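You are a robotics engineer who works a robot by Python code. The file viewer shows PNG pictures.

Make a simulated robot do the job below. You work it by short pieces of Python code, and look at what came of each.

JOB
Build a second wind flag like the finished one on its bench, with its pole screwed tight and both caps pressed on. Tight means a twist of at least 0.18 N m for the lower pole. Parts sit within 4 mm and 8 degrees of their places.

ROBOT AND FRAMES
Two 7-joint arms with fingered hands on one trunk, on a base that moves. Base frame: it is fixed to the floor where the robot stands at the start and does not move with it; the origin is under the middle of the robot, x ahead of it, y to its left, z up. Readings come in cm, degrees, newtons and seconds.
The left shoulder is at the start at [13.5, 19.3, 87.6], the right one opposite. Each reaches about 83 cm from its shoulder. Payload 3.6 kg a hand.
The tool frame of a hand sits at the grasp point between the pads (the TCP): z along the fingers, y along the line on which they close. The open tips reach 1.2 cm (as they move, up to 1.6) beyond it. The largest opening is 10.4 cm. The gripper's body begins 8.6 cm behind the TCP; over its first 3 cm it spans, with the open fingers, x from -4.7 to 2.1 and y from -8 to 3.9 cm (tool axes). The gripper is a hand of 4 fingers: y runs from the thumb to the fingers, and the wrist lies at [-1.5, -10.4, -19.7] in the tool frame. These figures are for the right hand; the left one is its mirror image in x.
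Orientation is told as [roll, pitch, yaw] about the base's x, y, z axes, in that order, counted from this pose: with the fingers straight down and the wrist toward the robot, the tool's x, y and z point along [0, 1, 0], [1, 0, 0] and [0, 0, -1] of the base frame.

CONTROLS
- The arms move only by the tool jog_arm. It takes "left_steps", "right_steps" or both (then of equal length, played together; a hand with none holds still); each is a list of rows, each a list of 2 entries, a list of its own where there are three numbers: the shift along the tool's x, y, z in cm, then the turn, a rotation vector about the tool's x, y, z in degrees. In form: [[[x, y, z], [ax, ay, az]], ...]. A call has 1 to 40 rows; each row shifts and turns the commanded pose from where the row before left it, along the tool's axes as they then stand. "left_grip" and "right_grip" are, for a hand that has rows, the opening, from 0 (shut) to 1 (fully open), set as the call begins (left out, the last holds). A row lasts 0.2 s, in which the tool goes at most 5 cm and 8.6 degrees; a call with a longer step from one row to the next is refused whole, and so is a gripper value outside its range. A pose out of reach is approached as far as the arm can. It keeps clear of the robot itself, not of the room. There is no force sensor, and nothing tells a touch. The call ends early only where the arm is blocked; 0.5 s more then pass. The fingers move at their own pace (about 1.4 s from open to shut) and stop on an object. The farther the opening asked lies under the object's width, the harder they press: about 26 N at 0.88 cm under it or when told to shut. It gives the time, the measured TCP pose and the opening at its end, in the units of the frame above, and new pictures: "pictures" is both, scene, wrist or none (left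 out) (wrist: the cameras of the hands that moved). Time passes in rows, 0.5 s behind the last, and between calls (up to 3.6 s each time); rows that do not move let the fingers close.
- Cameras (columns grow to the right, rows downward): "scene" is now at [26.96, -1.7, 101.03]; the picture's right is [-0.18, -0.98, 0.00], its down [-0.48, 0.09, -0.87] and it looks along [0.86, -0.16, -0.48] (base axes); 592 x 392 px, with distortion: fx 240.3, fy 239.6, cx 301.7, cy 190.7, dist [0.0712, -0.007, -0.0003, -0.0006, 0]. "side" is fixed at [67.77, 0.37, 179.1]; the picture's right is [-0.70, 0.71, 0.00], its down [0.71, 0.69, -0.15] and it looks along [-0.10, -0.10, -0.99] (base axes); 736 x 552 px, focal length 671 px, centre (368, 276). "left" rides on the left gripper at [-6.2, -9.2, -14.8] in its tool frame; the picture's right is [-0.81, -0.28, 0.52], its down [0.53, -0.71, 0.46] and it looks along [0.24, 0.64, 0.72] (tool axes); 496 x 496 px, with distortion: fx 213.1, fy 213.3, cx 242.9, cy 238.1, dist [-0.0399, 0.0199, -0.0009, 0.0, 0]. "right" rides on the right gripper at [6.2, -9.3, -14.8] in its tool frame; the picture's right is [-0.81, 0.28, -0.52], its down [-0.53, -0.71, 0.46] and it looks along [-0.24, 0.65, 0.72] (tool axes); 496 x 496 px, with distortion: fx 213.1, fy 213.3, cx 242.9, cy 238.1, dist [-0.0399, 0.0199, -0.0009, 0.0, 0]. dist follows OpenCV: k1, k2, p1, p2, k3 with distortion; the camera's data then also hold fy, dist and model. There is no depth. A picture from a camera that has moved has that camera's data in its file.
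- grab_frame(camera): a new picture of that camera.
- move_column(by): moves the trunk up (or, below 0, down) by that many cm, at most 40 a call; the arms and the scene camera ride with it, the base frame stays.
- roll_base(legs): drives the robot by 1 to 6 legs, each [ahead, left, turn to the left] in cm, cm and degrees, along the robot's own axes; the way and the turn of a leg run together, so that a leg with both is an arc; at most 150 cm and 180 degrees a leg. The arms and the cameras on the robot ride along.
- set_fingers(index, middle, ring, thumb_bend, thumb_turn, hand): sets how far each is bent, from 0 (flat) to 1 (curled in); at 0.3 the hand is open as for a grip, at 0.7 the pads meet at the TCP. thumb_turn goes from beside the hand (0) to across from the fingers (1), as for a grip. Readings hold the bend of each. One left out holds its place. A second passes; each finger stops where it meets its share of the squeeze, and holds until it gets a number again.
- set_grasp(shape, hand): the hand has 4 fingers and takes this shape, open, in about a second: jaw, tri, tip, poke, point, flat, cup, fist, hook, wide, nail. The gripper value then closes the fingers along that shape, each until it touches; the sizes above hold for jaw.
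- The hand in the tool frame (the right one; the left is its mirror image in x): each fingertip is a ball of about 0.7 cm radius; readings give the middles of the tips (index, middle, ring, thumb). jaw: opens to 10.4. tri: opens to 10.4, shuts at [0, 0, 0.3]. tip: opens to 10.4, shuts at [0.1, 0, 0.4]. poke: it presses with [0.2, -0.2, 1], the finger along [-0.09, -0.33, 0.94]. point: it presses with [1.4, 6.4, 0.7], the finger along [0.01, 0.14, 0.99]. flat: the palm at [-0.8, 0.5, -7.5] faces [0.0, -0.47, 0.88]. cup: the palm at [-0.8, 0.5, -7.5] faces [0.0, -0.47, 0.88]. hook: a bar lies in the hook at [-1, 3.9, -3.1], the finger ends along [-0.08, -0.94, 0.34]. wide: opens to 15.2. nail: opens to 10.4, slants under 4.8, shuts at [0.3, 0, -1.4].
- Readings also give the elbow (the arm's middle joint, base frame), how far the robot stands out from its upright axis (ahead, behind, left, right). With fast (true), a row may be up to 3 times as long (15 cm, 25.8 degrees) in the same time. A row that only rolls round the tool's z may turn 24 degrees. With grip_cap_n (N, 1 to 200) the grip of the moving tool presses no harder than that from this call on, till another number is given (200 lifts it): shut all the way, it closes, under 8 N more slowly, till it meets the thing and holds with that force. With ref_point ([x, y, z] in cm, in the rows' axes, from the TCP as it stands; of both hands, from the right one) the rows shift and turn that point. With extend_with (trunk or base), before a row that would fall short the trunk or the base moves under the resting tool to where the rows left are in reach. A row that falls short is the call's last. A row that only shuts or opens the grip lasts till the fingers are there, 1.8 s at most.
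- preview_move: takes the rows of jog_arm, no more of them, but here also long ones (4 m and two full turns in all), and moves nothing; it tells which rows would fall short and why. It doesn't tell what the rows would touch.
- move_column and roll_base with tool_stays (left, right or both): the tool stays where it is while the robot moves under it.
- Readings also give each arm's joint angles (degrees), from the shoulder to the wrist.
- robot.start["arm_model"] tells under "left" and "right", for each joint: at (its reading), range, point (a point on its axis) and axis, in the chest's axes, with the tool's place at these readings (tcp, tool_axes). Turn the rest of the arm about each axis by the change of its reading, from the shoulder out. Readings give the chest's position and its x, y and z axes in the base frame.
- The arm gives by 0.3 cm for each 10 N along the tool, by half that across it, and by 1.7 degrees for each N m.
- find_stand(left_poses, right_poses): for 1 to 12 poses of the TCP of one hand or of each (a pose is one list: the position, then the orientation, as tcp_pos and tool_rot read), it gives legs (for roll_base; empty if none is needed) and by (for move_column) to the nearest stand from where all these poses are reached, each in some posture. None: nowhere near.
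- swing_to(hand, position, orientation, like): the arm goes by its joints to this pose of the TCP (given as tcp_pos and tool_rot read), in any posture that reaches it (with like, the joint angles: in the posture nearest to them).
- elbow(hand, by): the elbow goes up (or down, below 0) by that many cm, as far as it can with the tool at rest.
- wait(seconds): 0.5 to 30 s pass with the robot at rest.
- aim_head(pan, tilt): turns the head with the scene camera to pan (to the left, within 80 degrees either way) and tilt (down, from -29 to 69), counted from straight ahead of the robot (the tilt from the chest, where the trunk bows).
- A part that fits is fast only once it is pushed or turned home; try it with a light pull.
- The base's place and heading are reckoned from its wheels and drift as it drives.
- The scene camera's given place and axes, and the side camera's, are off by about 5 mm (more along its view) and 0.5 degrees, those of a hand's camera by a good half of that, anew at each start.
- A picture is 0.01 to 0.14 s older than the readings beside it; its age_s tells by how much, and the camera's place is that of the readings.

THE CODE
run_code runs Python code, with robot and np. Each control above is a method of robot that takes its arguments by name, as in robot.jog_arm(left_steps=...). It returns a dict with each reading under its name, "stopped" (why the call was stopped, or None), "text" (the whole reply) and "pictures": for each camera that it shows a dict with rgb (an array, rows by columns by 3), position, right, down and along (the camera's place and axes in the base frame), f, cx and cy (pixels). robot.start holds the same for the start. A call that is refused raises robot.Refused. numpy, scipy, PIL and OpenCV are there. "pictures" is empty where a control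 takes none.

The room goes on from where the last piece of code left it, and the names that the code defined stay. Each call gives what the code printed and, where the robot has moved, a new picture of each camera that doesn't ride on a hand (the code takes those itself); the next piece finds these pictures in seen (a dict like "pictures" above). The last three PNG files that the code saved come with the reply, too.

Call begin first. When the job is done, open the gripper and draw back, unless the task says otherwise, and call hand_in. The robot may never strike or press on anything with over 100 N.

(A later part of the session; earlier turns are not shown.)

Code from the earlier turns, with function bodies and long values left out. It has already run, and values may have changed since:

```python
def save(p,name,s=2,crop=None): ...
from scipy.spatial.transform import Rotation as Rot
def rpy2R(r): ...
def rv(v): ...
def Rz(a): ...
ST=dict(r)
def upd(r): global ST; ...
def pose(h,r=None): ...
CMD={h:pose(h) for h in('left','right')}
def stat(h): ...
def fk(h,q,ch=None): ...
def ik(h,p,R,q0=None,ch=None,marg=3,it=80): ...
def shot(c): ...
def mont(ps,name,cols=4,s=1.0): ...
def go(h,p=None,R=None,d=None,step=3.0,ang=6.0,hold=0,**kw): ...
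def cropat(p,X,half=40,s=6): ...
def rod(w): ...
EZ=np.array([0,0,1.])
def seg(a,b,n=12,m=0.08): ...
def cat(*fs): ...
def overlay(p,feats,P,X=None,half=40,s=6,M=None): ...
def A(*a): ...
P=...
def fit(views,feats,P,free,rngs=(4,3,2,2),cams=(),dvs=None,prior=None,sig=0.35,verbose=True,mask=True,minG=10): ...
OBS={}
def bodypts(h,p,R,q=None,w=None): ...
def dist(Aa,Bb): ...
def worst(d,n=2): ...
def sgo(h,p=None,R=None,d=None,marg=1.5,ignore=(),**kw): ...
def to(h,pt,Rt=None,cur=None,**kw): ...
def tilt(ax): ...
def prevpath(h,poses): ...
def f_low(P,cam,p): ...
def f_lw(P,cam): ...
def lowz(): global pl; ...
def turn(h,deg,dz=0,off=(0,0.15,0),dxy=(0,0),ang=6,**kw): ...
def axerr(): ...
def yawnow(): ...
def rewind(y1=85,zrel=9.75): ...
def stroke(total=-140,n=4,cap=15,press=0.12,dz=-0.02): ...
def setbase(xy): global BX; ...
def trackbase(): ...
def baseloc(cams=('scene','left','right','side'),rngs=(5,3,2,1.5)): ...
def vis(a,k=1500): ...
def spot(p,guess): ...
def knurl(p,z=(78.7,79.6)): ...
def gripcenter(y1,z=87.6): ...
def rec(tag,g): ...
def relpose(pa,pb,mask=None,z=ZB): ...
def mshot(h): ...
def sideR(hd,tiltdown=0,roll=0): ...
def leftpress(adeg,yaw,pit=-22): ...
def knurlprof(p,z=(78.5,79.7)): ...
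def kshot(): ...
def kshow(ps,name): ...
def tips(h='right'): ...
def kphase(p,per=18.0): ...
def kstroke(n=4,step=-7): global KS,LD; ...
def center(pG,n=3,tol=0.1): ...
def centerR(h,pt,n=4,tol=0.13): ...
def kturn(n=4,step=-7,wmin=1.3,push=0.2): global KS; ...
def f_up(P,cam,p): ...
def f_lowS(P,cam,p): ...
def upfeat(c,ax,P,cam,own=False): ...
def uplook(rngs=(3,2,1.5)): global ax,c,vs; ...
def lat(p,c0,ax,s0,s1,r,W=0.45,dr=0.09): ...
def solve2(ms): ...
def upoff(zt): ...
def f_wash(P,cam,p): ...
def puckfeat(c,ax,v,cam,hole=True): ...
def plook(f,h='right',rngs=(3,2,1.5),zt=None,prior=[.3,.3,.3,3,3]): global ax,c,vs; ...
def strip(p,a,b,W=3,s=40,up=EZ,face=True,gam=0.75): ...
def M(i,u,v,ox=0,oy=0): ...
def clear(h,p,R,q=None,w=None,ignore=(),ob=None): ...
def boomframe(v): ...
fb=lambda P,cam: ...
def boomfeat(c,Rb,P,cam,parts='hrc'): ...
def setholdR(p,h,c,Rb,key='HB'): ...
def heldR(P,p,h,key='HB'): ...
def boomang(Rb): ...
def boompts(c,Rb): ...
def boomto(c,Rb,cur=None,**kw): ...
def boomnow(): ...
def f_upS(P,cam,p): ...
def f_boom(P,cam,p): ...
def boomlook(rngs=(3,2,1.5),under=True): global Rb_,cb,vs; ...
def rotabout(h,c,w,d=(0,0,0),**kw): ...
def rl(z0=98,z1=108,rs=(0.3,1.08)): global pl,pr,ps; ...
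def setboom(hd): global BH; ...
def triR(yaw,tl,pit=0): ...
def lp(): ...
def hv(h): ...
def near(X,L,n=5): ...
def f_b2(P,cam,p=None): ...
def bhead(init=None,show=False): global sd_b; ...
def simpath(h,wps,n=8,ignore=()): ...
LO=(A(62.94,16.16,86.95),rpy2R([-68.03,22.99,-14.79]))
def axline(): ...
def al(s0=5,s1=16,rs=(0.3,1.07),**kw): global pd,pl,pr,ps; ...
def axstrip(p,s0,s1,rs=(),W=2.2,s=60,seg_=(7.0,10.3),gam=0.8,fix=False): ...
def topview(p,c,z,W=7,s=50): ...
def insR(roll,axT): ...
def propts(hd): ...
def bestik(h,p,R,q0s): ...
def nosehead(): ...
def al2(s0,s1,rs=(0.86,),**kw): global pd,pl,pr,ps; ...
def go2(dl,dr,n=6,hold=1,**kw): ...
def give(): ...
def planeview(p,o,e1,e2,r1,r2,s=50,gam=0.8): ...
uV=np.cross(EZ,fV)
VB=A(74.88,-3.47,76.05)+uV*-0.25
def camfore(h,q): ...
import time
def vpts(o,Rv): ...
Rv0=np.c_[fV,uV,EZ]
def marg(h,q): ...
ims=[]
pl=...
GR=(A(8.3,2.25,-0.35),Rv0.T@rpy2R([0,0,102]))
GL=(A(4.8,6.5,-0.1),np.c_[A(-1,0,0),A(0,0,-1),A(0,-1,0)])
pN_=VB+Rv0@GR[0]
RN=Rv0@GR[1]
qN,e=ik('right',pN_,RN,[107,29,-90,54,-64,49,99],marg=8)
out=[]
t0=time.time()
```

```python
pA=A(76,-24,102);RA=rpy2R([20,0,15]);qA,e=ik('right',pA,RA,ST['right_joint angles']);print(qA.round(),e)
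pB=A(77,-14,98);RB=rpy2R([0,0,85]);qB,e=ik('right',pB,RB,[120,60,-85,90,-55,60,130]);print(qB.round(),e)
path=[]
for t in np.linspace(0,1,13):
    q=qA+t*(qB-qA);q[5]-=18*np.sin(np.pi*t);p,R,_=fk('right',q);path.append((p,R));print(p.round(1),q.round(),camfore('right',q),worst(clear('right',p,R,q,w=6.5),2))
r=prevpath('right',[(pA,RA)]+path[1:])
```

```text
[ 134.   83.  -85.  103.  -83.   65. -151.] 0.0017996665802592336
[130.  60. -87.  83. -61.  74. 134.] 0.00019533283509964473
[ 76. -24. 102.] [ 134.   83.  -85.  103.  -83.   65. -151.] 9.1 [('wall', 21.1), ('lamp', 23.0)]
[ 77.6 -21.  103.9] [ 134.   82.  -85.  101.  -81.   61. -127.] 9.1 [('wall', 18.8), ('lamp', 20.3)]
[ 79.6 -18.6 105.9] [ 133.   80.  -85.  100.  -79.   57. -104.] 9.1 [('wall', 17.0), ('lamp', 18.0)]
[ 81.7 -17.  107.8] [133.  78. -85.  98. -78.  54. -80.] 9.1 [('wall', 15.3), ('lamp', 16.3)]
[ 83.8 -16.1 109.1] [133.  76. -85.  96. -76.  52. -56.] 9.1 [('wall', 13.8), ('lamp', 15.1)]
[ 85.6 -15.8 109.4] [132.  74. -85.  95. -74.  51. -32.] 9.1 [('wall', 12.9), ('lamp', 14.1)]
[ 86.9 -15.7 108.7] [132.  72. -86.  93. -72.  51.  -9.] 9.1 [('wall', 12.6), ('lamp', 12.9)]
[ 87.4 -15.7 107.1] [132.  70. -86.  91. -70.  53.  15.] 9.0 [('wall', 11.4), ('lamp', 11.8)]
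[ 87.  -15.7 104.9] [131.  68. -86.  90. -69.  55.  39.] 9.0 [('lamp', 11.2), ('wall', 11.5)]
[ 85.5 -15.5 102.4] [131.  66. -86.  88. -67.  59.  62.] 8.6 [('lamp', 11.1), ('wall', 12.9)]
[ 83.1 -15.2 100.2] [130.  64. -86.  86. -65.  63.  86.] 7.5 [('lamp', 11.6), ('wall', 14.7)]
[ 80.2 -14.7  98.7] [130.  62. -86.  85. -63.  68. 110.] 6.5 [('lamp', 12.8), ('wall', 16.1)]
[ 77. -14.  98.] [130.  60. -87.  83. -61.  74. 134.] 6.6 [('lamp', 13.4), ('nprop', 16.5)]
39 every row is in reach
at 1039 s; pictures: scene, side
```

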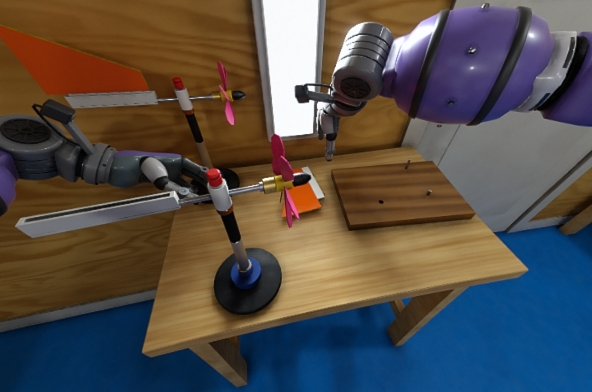

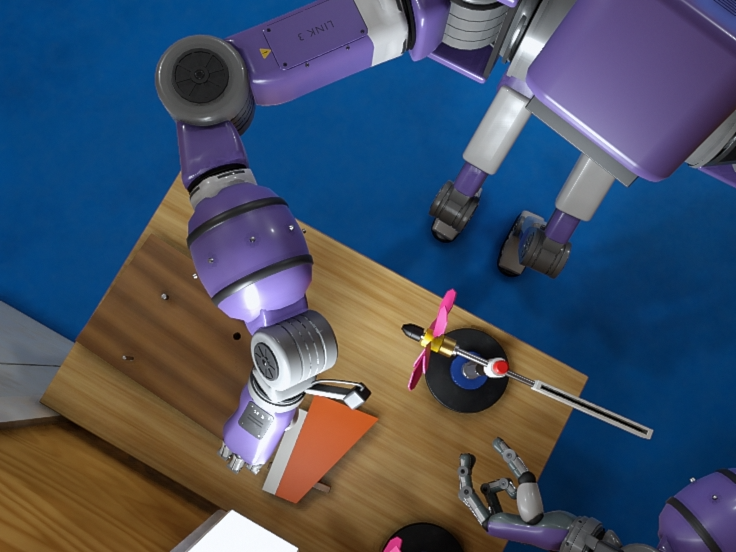

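```python
sgo('right',pA,RA,marg=2,quiet=True)
for p_,R_ in path[1:]: sgo('right',p_,R_,marg=4,ang=8,quiet=True)
stat('right')
upd(robot.set_grasp(shape='tri',hand='right'))
sgo('right',pN_+A(-2,-3,9),RN,marg=1.5,hold=1)
sgo('right',pN_+A(0,0,4),RN,marg=1.5,hold=2,grip=1.0,cap=4);print(tips())
pl=shot('left');pr=mshot('right');mont([pl,pr],'a.png',2,1.5)
```

```text
right p [ 76.81 -13.45  97.96] rpy [ 0.3 -0.3 84.7] err [-0.19  0.55 -0.04] [ 0.33  0.27 -0.3 ] w 6.45 q [131.5, 59.8, -91.1, 83.9, -59.6, 70.8, 133.5]
right p [79.64 -0.7  84.85] rpy [ -0.1  -0.4 101.8] err [-0.05  0.63  0.15] [ 0.41 -0.02 -0.2 ] w 10.33 q [115.6, 33.6, -90.3, 58.7, -57.9, 67.0, 111.1]
right p [81.5   2.23 79.63] rpy [ -0.1  -0.4 101.8] err [-0.19  0.56 -0.07] [ 0.41 -0.02 -0.2 ] w 10.33 q [110.5, 22.0, -89.2, 39.6, -57.0, 67.7, 101.9]
idx [0.91 5.89 0.22] mid [-0.88  5.89  0.49] th [-0.02 -5.99  0.18]
at 1060 s; pictures: scene, side, a.png
```

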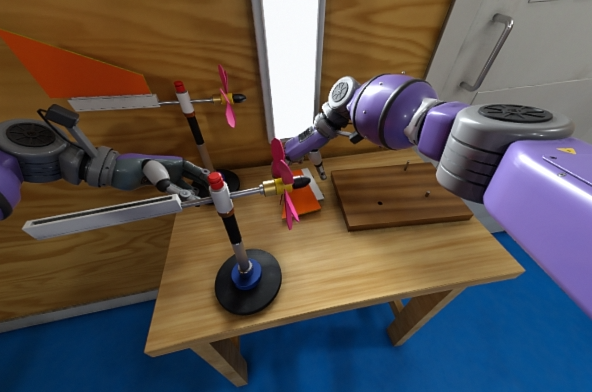

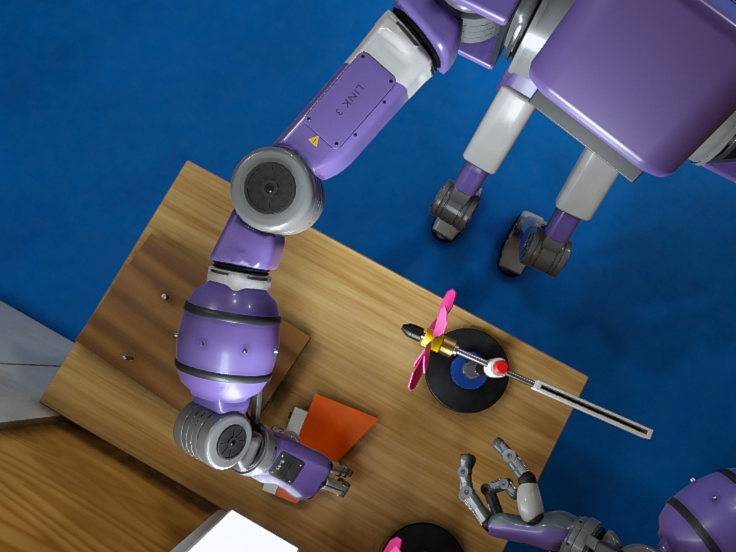

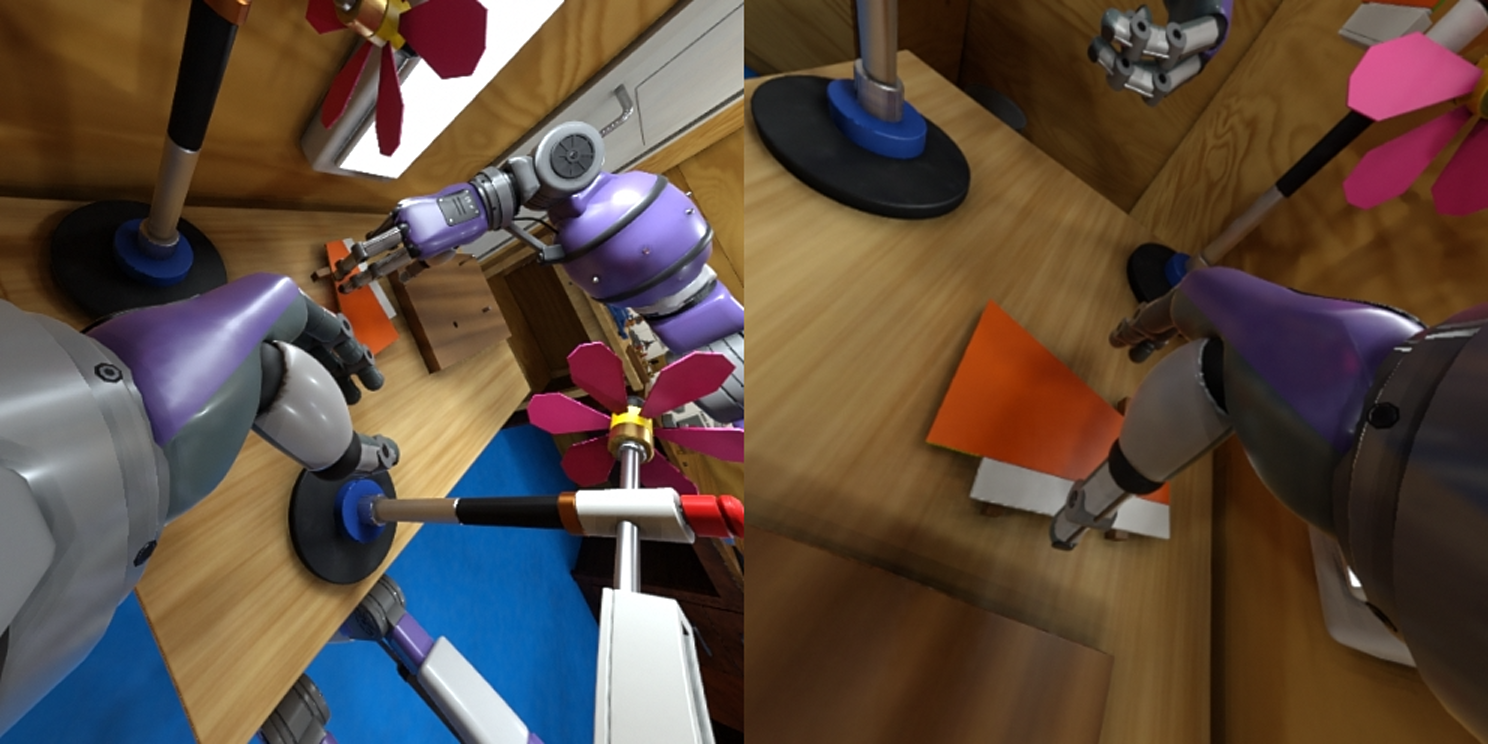

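```python
def tipsV(h,o,Rv):
    p,R=pose(h);return (np.array(ST[h+'_fingertips'])@R.T+p-o)@Rv
tg=(pN_-uV*0.1)*A(1,1,0)+EZ*75.6
to('right',tg+EZ*2.2,RN,step=0.8,hold=1);centerR('right',tg+EZ*2.0);print(tipsV('right',VB,Rv0))
to('right',tg,step=0.35,hold=1);centerR('right',tg);print(tipsV('right',VB,Rv0))
pl=shot('left');pr=shot('right');mont([cropat(pl,tg,50,6),cropat(pr,tg,100,3)],'a.png',2,1.2)
```

```text
right p [81.85  1.45 77.87] rpy [ -0.1   0.  102.3] err [-0.08  0.42  0.  ] [ 0.43 -0.11  0.1 ] w 10.33 q [108.9, 19.9, -88.8, 34.1, -56.7, 68.9, 97.8]
err [ 0.01 -0.02  0.06]
[[ 8.55  8.08  1.39]
 [10.3   7.73  1.12]
 [10.57  0.97  7.17]
 [ 7.15 -3.75  1.43]]
right p [81.65  1.64 75.61] rpy [ -0.1   0.  102.3] err [-0.16  0.46  0.07] [ 0.43 -0.11  0.1 ] w 10.33 q [106.7, 17.2, -88.4, 29.1, -56.4, 68.5, 94.5]
err [-0.08  0.06  0.01]
[[ 8.5   8.19 -0.66]
 [10.25  7.84 -0.93]
 [10.52  1.08  5.12]
 [ 7.1  -3.64 -0.62]]
at 1064 s; pictures: scene, side, a.png
```

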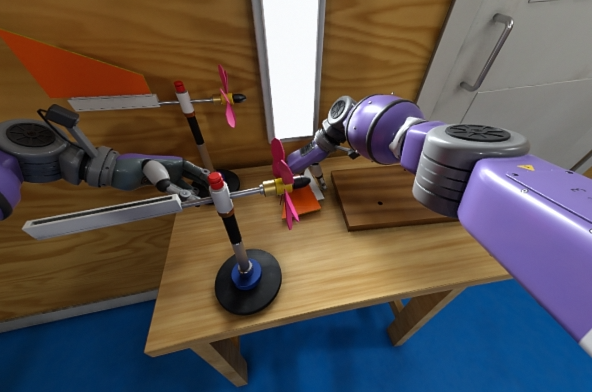

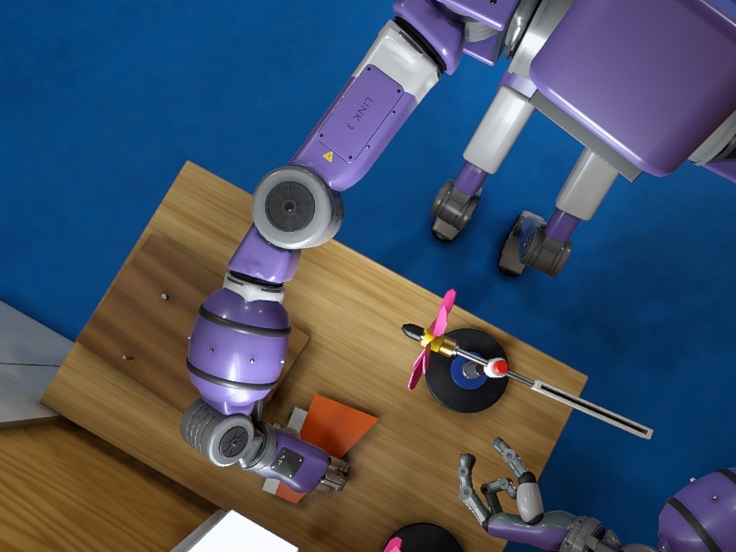

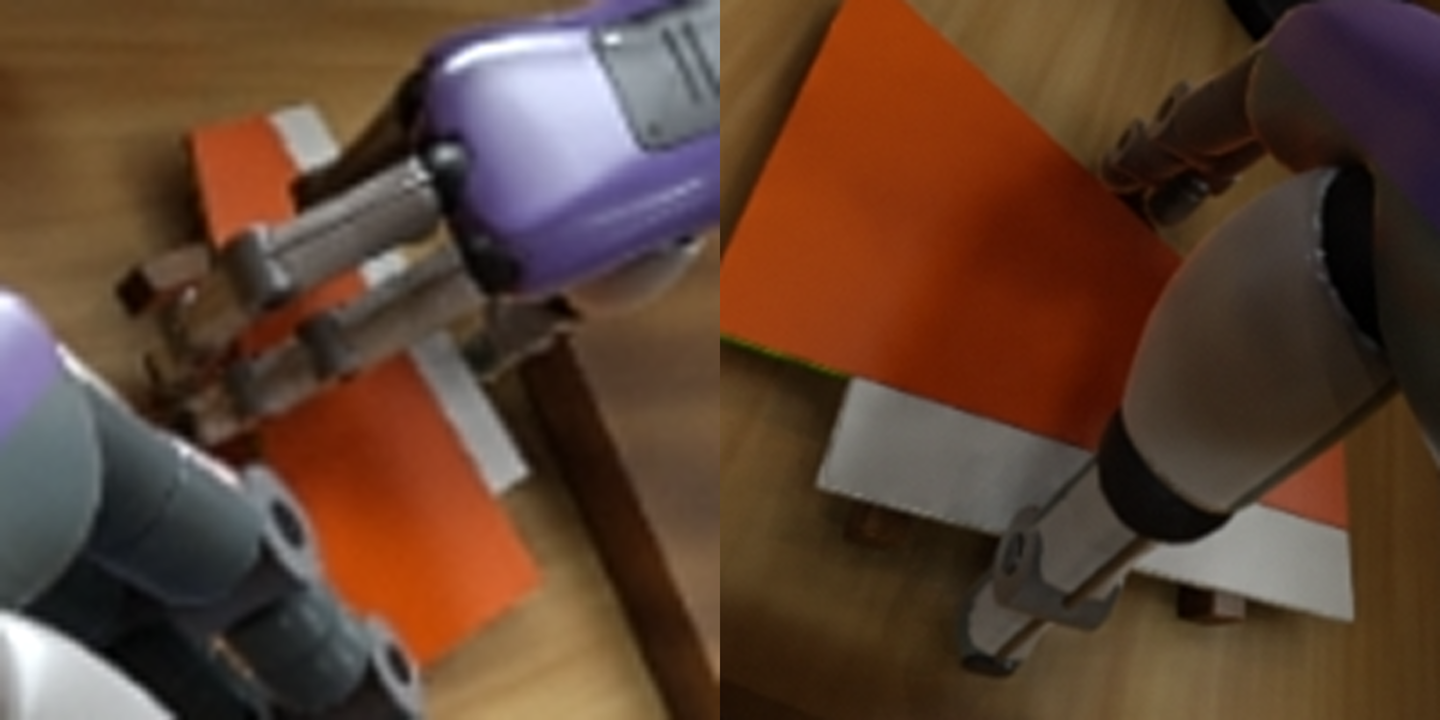

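```python
go('right',hold=10,grip=0,cap=3);print(tipsV('right',VB,Rv0))
go('right',hold=3,grip=0,cap=7);print(tipsV('right',VB,Rv0))
v1=shot('right');l1=shot('left');gpV=pose('right')
go('right',d=(0,0,1.5),step=0.25,hold=1);print(tips())
v2=shot('right');l2=shot('left')
go('right',hold=20);print(tips())
v3=shot('right')
d_=lambda a,b:np.clip(np.abs(a['rgb'].astype(int)-b['rgb'])*3.,0,255).astype(np.uint8)
mont([v2['rgb'],d_(v1,v2),d_(v2,v3)],'a.png',3,1.1);mont([cropat(l1,tg,50,6),cropat(l2,tg,50,6)],'b.png',2,1)
```

```text
right p [81.65  1.64 75.62] rpy [ -0.1   0.1 102.3] err [-0.16  0.46  0.08] [ 0.34 -0.13  0.1 ] w 8.24 q [106.7, 17.2, -88.4, 29.1, -56.5, 68.5, 94.6]
[[ 8.2   7.31 -0.8 ]
 [ 9.98  6.43 -0.86]
 [10.56  1.19  5.71]
 [ 7.27 -2.77 -0.75]]
right p [81.65  1.63 75.63] rpy [ -0.1   0.1 102.3] err [-0.16  0.45  0.09] [ 0.34 -0.13  0.1 ] w 8.1 q [106.7, 17.2, -88.4, 29.1, -56.5, 68.5, 94.6]
[[ 8.27  7.25 -0.84]
 [ 9.98  6.42 -0.85]
 [10.62  1.32  5.95]
 [ 7.29 -2.52 -0.8 ]]
right p [81.72  1.63 77.19] rpy [ -0.2   0.1 102.2] err [-0.09  0.45  0.15] [ 0.36 -0.23  0.  ] w 7.99 q [108.1, 19.0, -88.7, 32.7, -56.8, 68.5, 97.1]
idx [0.95 4.93 0.41] mid [-0.87  4.25  0.43] th [ 0.01 -4.84  0.39]
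right p [81.71  1.64 77.18] rpy [ -0.1   0.1 102.3] err [-0.1   0.46  0.14] [ 0.34 -0.13  0.1 ] w 7.96 q [108.1, 18.9, -88.6, 32.7, -56.8, 68.5, 97.0]
idx [0.95 4.93 0.41] mid [-0.87  4.25  0.43] th [ 0.01 -4.84  0.39]
at 1073 s; pictures: scene, side, a.png, b.png
```

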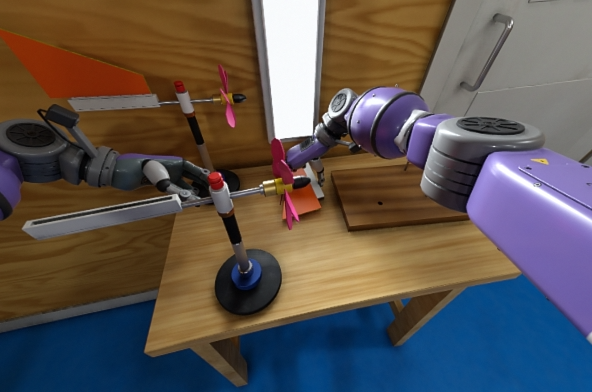

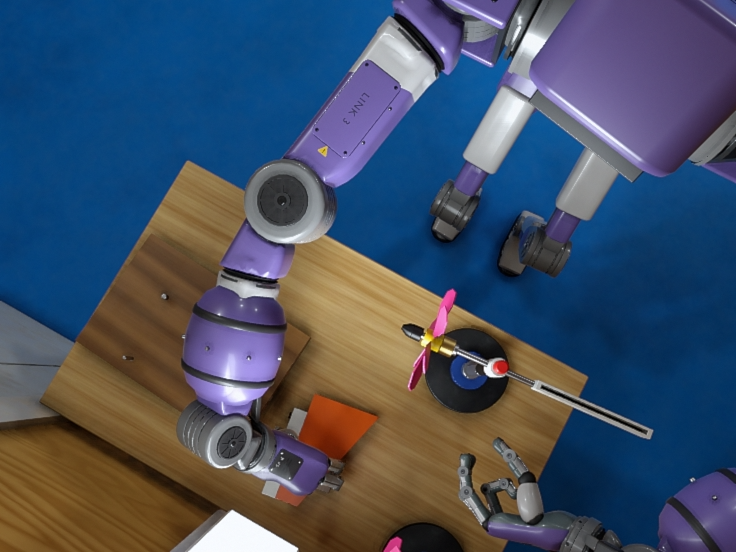

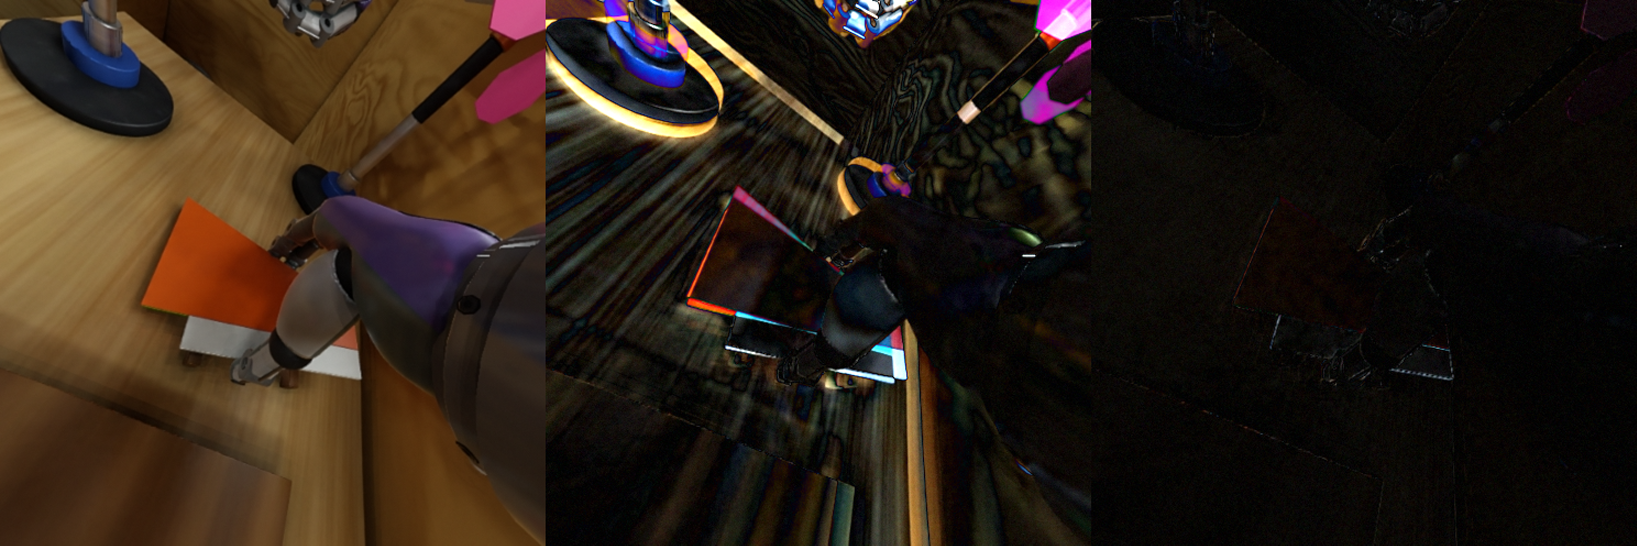

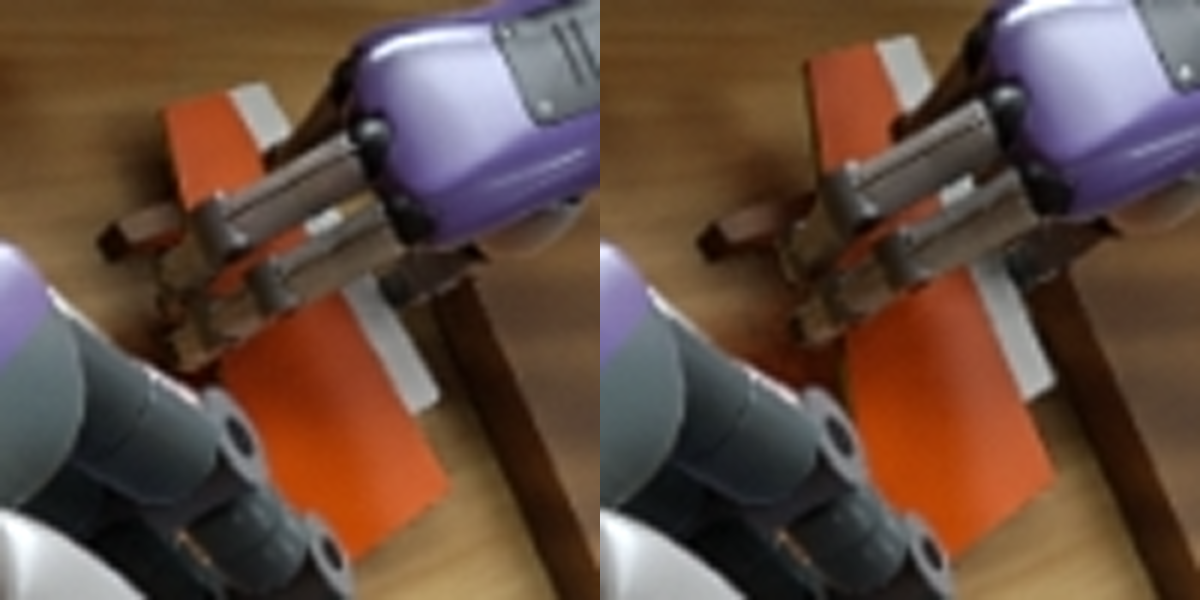

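```python
go('right',hold=2,grip=0,cap=10,quiet=True)
go('right',d=(-0.5,-0.3,3),step=0.4,hold=1);print(tips())
v4=shot('right');go('right',hold=20);print(tips());v5=shot('right');l2=shot('left')
mont([v5['rgb'],d_(v3,v4),d_(v4,v5)],'a.png',3,1.1);save(cropat(l2,pose('right')[0],60,6),'b.png',1)
```

```text
right p [81.5   1.34 79.99] rpy [ -0.2   0.1 102.2] err [ 0.19  0.46 -0.05] [ 0.36 -0.23  0.  ] w 7.84 q [110.8, 23.5, -89.2, 41.7, -57.6, 68.1, 102.5]
idx [0.95 4.93 0.41] mid [-0.93  4.24  0.42] th [ 0.01 -4.84  0.39]
right p [81.28  1.34 79.99] rpy [ -0.1   0.1 102.3] err [-0.03  0.46 -0.05] [ 0.34 -0.13  0.1 ] w 7.84 q [110.8, 23.5, -89.1, 41.6, -57.6, 68.1, 102.4]
idx [0.95 4.93 0.41] mid [-0.93  4.24  0.42] th [ 0.01 -4.84  0.39]
at 1080 s; pictures: scene, side, a.png, b.png
```

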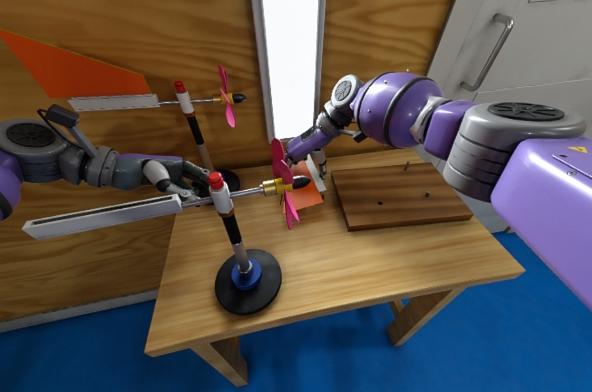

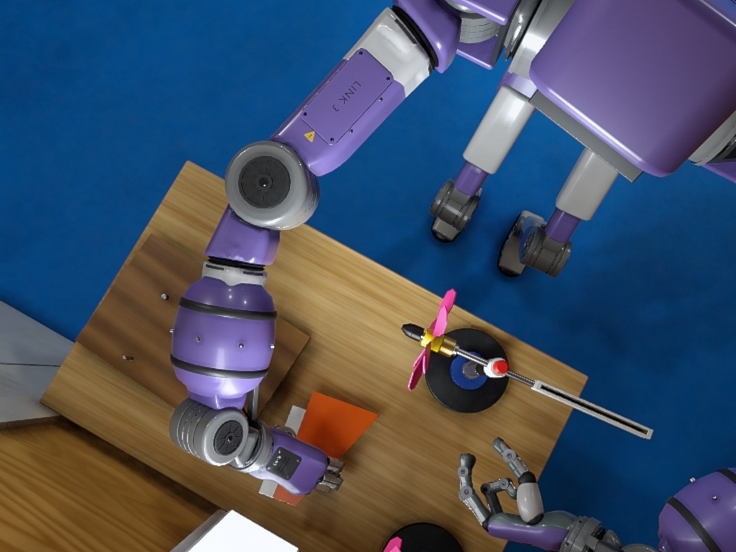

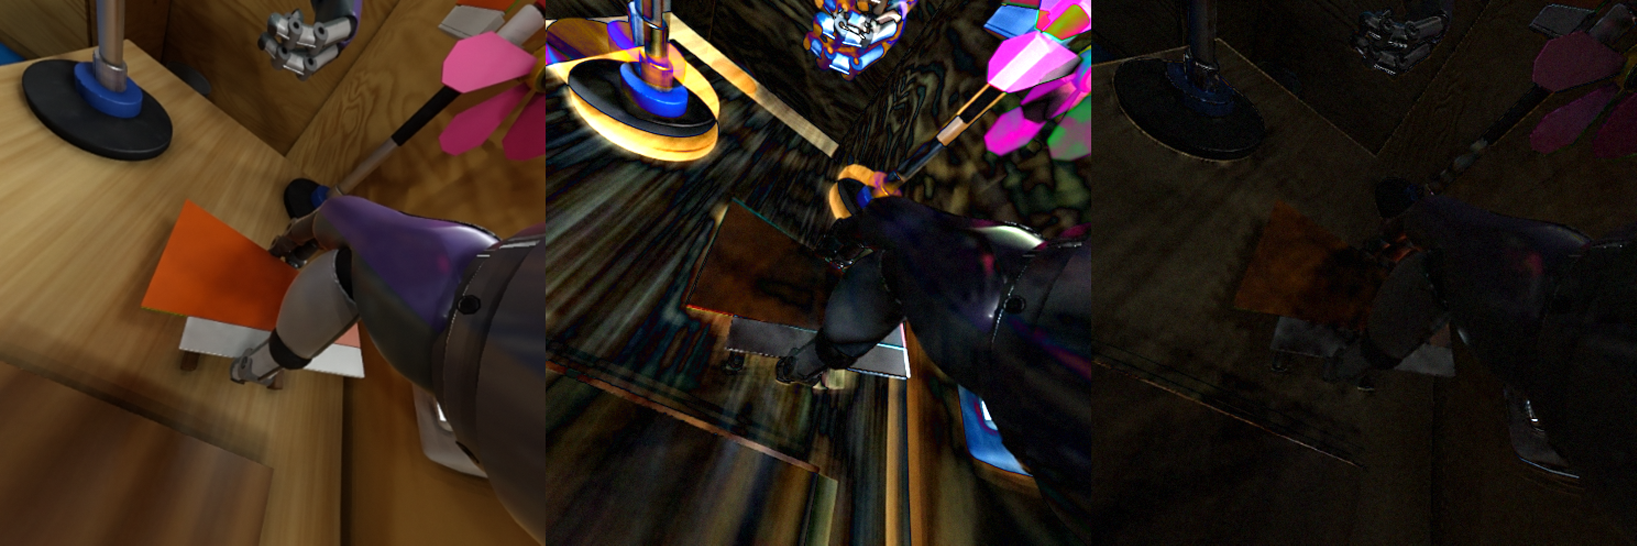

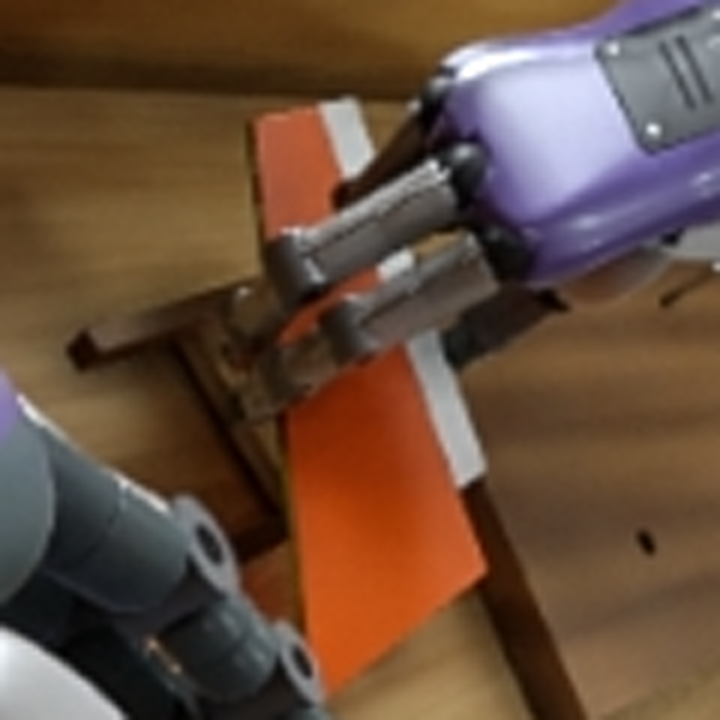

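```python
RvH=Rz(2)@rv([17,0,0]);oH=A(72,-14,109)-RvH@GR[0]
pL,RL=oH+RvH@GL[0],RvH@GL[1];uH=RvH[:,1]
wl=[((62,24,104),LO[1]),((62,20,113),rpy2R([-85,55,5])),(pL+uH*13+EZ*0,RL)]
simpath('left',wl);r=prevpath('left',wl+[(pL,RL)])
for p_,R_ in wl: sgo('left',p_,R_,marg=2.5)
upd(robot.set_grasp(shape='jaw',hand='left'));go('left',hold=3,grip=0.5);print(ST['left_fingertips'],camfore('left',ST['left_joint angles']))
pl=shot('left');pr=shot('right');mont([pl,pr],'a.png',2,1.3)
```

```text
[ 62.  24. 104.] rot 0 e 0.00 [117.  54. -76.  77. 140. -77.  26.] [('boom', 4.4), ('fin', 7.9), ('stud', 8.7)]
[ 62.  20. 113.] rot 46 e 0.00 [131.  61. -83.  95. 139. -65.  87.] [('boom', 8.7), ('fin', 10.0), ('stud', 12.1)]
[ 67.93   2.29 114.28] rot 38 e 0.00 [146.  23. -93.  74. 138. -80. 128.] [('nprop', 6.6), ('stud', 9.5), ('boom', 10.3)]
12 every row is in reach
left p [ 62.    24.07 104.16] rpy [-68.   23.2 -14.7] err [0.   0.07 0.16] [0.08 0.2  0.08] w 2.63 q [116.3, 54.0, -74.7, 77.0, 139.4, -77.3, 26.5]
left p [ 62.09  20.08 113.15] rpy [-85.7  55.3   4.2] err [0.09 0.08 0.15] [-0.42  0.27 -0.23] w 2.63 q [129.2, 61.0, -80.2, 94.9, 138.2, -65.7, 86.9]
left p [ 68.19   2.33 114.61] rpy [ 1.  73.  92.7] err [0.26 0.04 0.33] [-0.01  0.29 -0.26] w 2.63 q [145.8, 21.9, -90.1, 72.1, 136.6, -82.0, 129.4]
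left p [ 68.21   2.29 114.59] rpy [ 0.8 73.1 92.7] err [ 0.28 -0.    0.31] [-0.11  0.23 -0.07] w 5.18 q [145.8, 22.0, -90.0, 72.2, 136.5, -81.9, 129.4]
[[-0.64, 3.32, 0.44], [1.06, 3.32, 0.44], [2.7, 3.4, -0.06], [0.05, -3.46, 0.24]] 9.1
at 1089 s; pictures: scene, side, a.png
```

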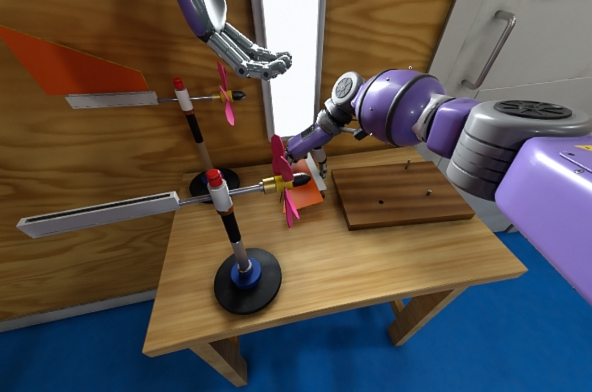

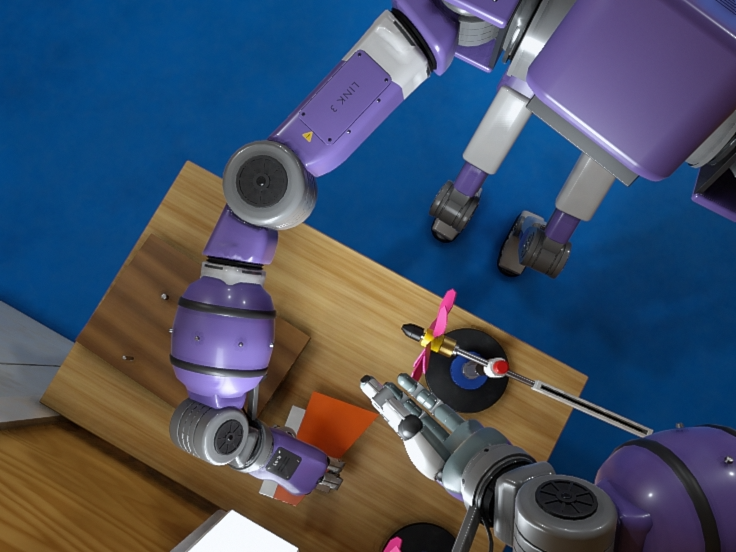

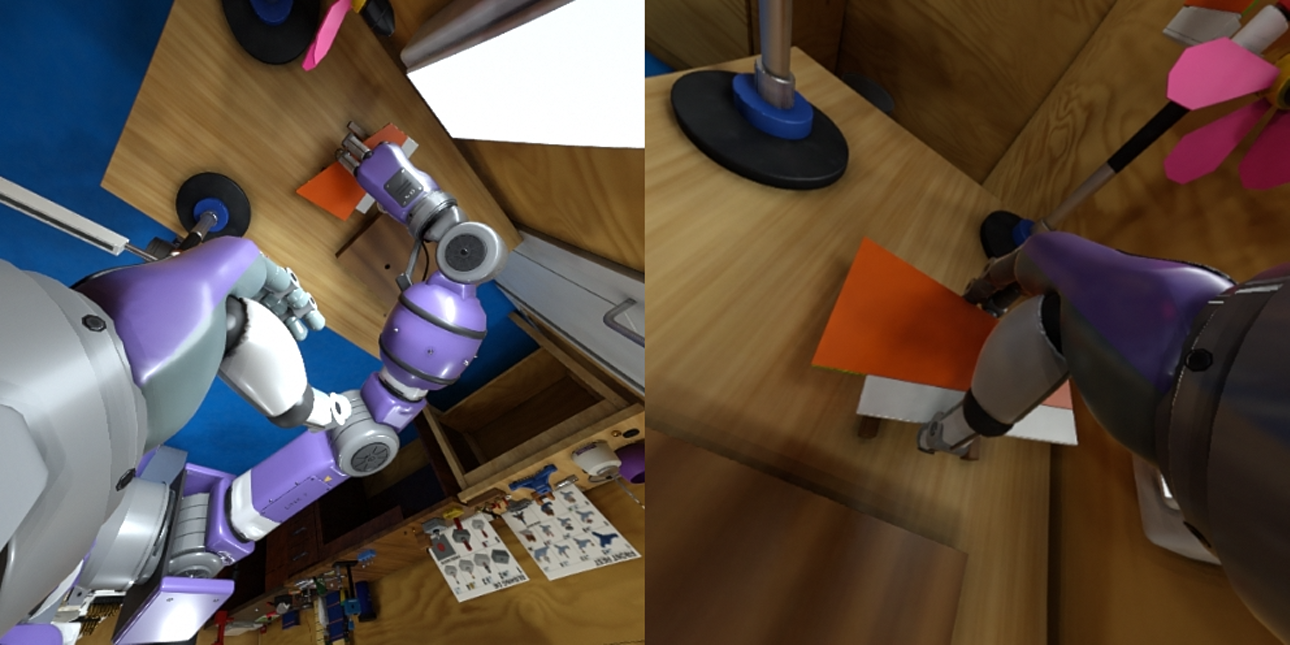

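```python
VC=dict(A=(0,10.25),B=(0,0),T1=(3,0),T2=(3,-2.05),T3=(16,-2.05),C=(16,0),D=(16,3.4))
def vfeat(o,Rv,edges,z=0):
    pt=lambda k:o+Rv@A(*VC[k],z)
    return cat(*[seg(pt(a),pt(b),max(4,int(np.linalg.norm(pt(a)-pt(b))*1.3))) for a,b in edges])
EO=[('A','B'),('B','T1'),('T1','C'),('C','D'),('D','A'),('T1','T2'),('T2','T3'),('T3','C')]
P['V']=np.zeros(6)
def vnow(): return V0[0]+P['V'][:3],rod(P['V'][3:])@V0[1]
def f_v(P,cam,p):
    o,Rv=vnow();o=o+(V0[1]-Rv)@A(7,3,0);return vfeat(o,Rv,p.get('edges',EO),0 if (cam-o)@Rv[:,2]>0 else -0.3)
def vpose():
    o,Rv=vnow();return o+(V0[1]-Rv)@A(7,3,0),Rv
def vfit(views,o,Rv,rngs=(8,6,4,3,2),prior=(1,1,1,8,8,8),show=True,half=(110,110,110,110)):
    global V0
    V0=(o,Rv);P['V']=np.zeros(6)
    sd_=fit(views,{'v':f_v},P,['V'],rngs=rngs,prior={'V':list(prior)});o,Rv=vpose();print('dV',P['V'],list(sd_[0].values()))
    if show: mont([overlay(p,{'v':f_v},P,o+Rv@A(8,3,0),hf,600/2/hf) for p,hf in zip(views,half)],'a.png',2,1.1)
    return o,Rv
pr=mshot('right');pl=mshot('left');pd=shot('side')
pc,Rc_=pose('right');Q=Rc_@gpV[1].T;cV=VB+Rv0@A(8.3,2.25,0)
Rv=Q@rv(-hv(102)*6)@Rv0;o=pc+Q@(cV-gpV[0])-Rv@A(8.3,2.25,0)
o,Rv=vfit([pr,pl,pd],o,Rv,half=(125,60,75))
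HV=(Rc_.T@(o-pc),Rc_.T@Rv);print(Rv.round(3))
```

```text
rng 2 n 190 med|r| 0.546 frac>1px 0.32
dV [-0.2   0.05 -0.01  5.7  -7.99  2.3 ] [0.007, 0.007, 0.016, 0.251, 0.143, 0.064]
[[ 0.87 -0.43 -0.24]
 [ 0.41  0.9  -0.13]
 [ 0.27  0.01  0.96]]
at 1089 s; pictures: a.png
```

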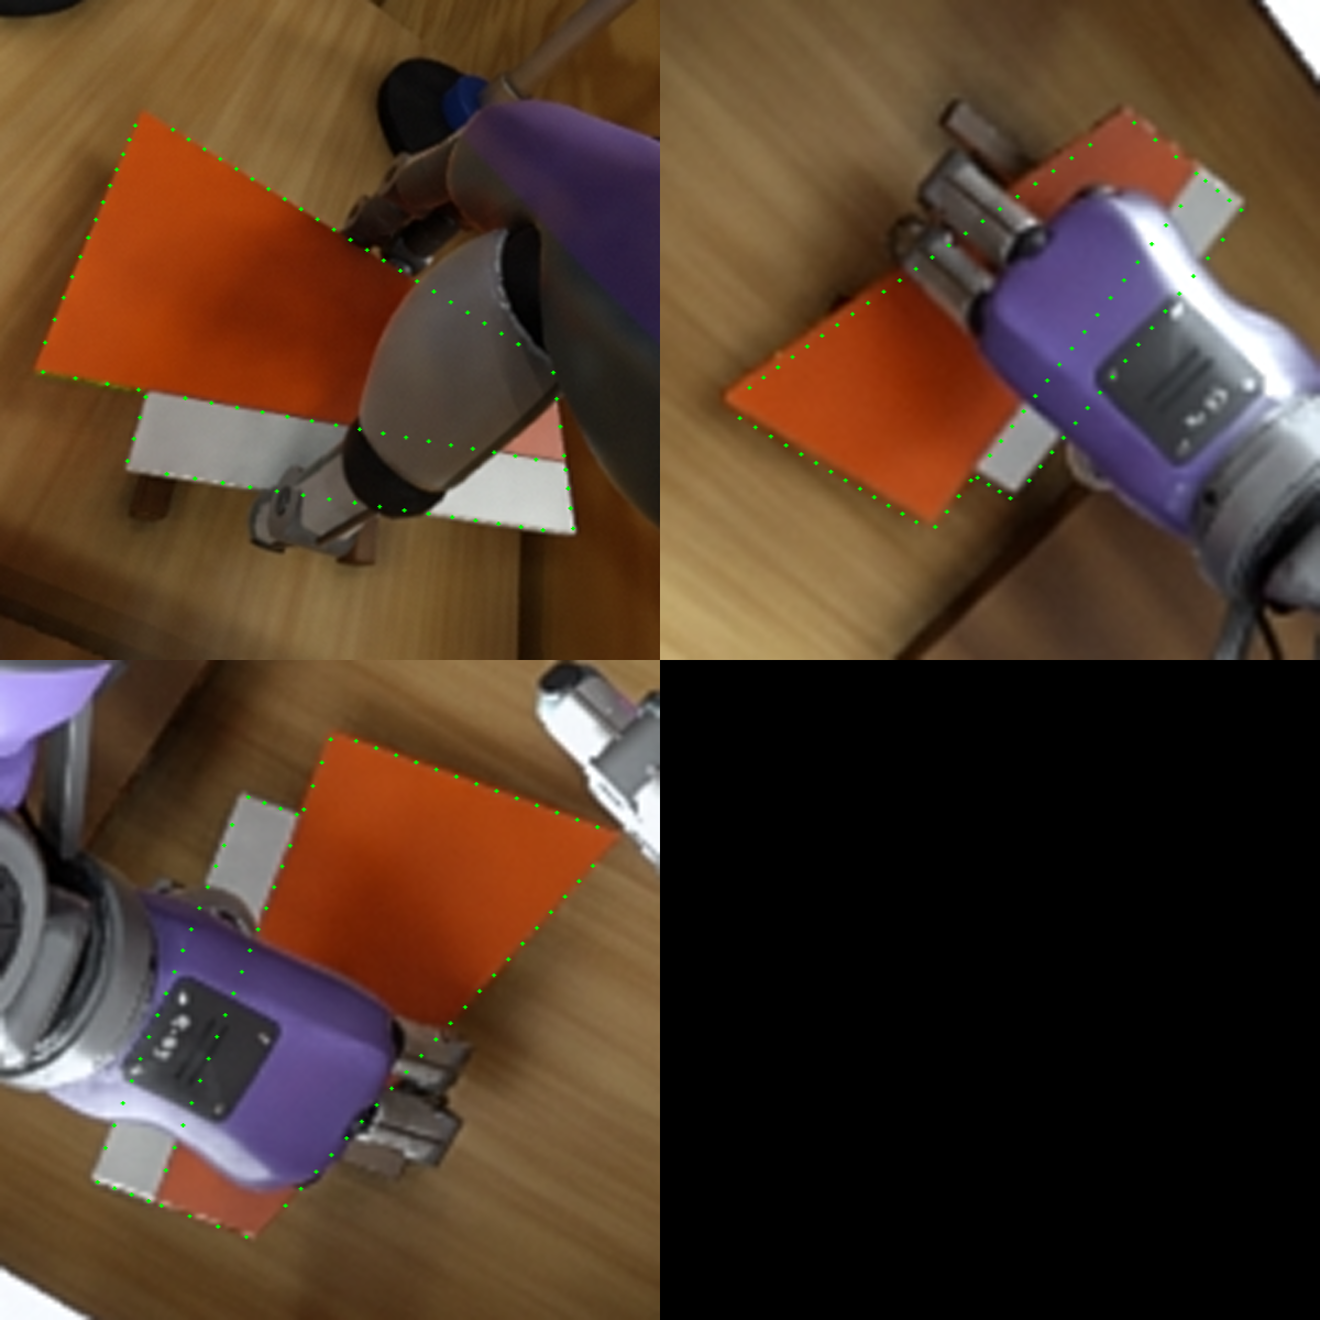

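```python
def vheld(h,H,pose_=None):
    p,R=pose_ or pose(h);return p+R@H[0],R@H[1]
def toolfor(o,Rv,H): R=Rv@H[1].T;return o-R@H[0],R
for pit in(0,-7,-15):
    Rv=Rz(2)@rv([17,0,0])@rv([0,pit,0]);o=A(72,-14,109)-Rv@GR[0];pR,RR_=toolfor(o,Rv,HV);pL,RL=o+Rv@GL[0],Rv@GL[1]
    qR,eR=ik('right',pR,RR_,[141,70,-84,93,-50,71,146]);qL,eL=ik('left',pL,RL);print(pit,qR.round(),round(eR,2),camfore('right',qR),qL.round(),round(eL,2))
RvH=Rz(2)@rv([17,0,0])@rv([0,-7,0]);oH=A(72,-14,109)-RvH@GR[0];pR,RR_=toolfor(oH,RvH,HV)
wr=[((79,-5,87),CMD['right'][1]),((75,-15,98),rpy2R([0,-6,90])),(pR,RR_)]
simpath('right',wr);r=prevpath('right',wr)
p0,Ra=CMD['right'];bl=bodypts('left',*pose('left'),ST['left_joint angles'])
for p1,Rb in wr:
    w=Rot.from_matrix(Ra.T@Rb).as_rotvec(degrees=True);m={}
    for t in np.linspace(0,1,7):
        Vp=vpts(*vheld('right',HV,(p0+t*(A(*p1)-p0),Ra@rv(w*t))))
        for k,ob in list(OBS.items())+[('left',bl)]: m[k]=min(m.get(k,99),dist(Vp,ob))
    print(worst(m,3));p0,Ra=A(*p1),Rb
```

```text
0 [138.  63. -86.  79. -40.  83. 144.] 0.01 6.5 [144.   8. -92.  74. 134. -69. 138.] 0.0
-7 [138.  66. -85.  86. -44.  77. 144.] 0.0 6.9 [144.  11. -93.  79. 129. -64. 136.] 0.0
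-15 [139.  71. -84.  93. -49.  70. 144.] 0.0 7.4 [144.  13. -93.  84. 124. -58. 134.] 0.01
[79. -5. 87.] rot 0 e 0.02 [118.  41. -89.  65. -59.  71. 112.] [('lamp', 4.1), ('board', 4.7), ('bench', 5.5)]
[ 75. -15.  98.] rot 14 e 0.00 [127.  65. -84.  86. -55.  73. 126.] [('lamp', 10.3), ('board', 10.7), ('wall', 11.8)]
[ 71.98 -14.12 108.69] rot 17 e 0.00 [135.  66. -80.  86. -46.  78. 145.] [('other', 10.8), ('nprop', 15.0), ('lamp', 15.9)]
6 every row is in reach
[('board', 4.3), ('nprop', 10.6), ('stud', 14.4)]
[('nprop', 8.5), ('board', 8.5), ('boom', 9.6)]
[('nprop', 8.1), ('left', 8.5), ('boom', 9.1)]
at 1089 s; pictures: scene, side
```

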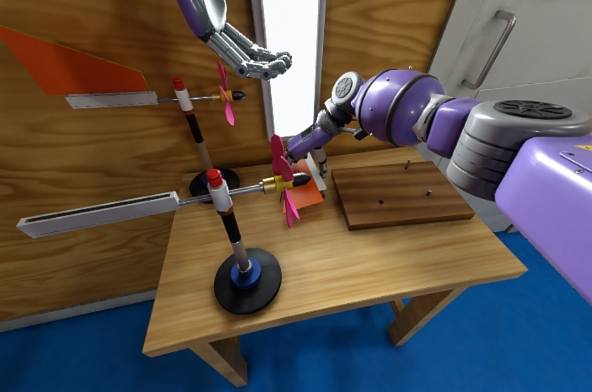

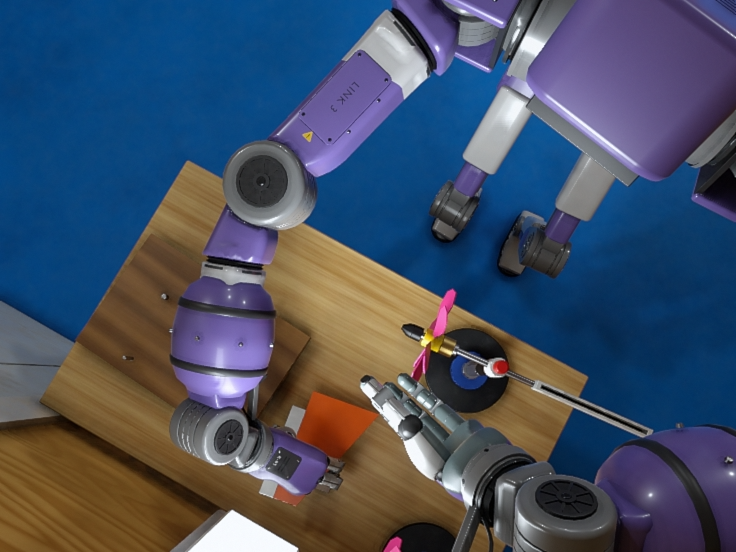

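```python
for p_,R_ in wr: sgo('right',p_,R_,marg=2,step=1.2,ang=3)
o,Rv=vheld('right',HV);pL,RL=o+Rv@GL[0],Rv@GL[1]
sgo('left',pL+Rv[:,1]*7,RL,marg=2,step=1.5,hold=2)
pr=mshot('right');pl=mshot('left');pd=shot('side');ps=shot('scene')
o,Rv=vfit([pr,pl,pd,ps],*vheld('right',HV),rngs=(5,4,3,2),half=(125,110,100,100))
```

```text
right p [79.03 -4.62 86.82] rpy [  0.4  -0.1 102.2] err [ 0.03  0.38 -0.18] [ 0.43  0.4  -0.  ] w 7.77 q [117.5, 40.3, -88.2, 65.0, -58.9, 70.7, 112.5]
right p [ 74.93 -14.68  97.81] rpy [ 0.1 -6.4 89.7] err [-0.07  0.32 -0.19] [ 0.4   0.1  -0.29] w 7.77 q [127.3, 64.9, -85.4, 86.8, -54.3, 71.7, 126.3]
right p [ 71.85 -13.86 108.69] rpy [ 12.3 -14.3  78.5] err [-0.13  0.26  0.  ] [0.52 0.22 0.12] w 7.77 q [134.3, 66.4, -79.5, 86.3, -45.8, 77.2, 145.3]
left p [ 68.07  -3.11 112.45] rpy [-20.2  71.5  70.9] err [ 0.09 -0.01  0.21] [-0.21  0.18  0.11] w 5.18 q [146.2, 19.2, -91.7, 79.6, 132.6, -70.7, 131.3]
rng 2 n 255 med|r| 0.561 frac>1px 0.28
dV [-0.14  0.05 -0.02 -0.37 -1.82 -0.51] [0.006, 0.005, 0.007, 0.105, 0.07, 0.059]
at 1097 s; pictures: scene, side, a.png
```

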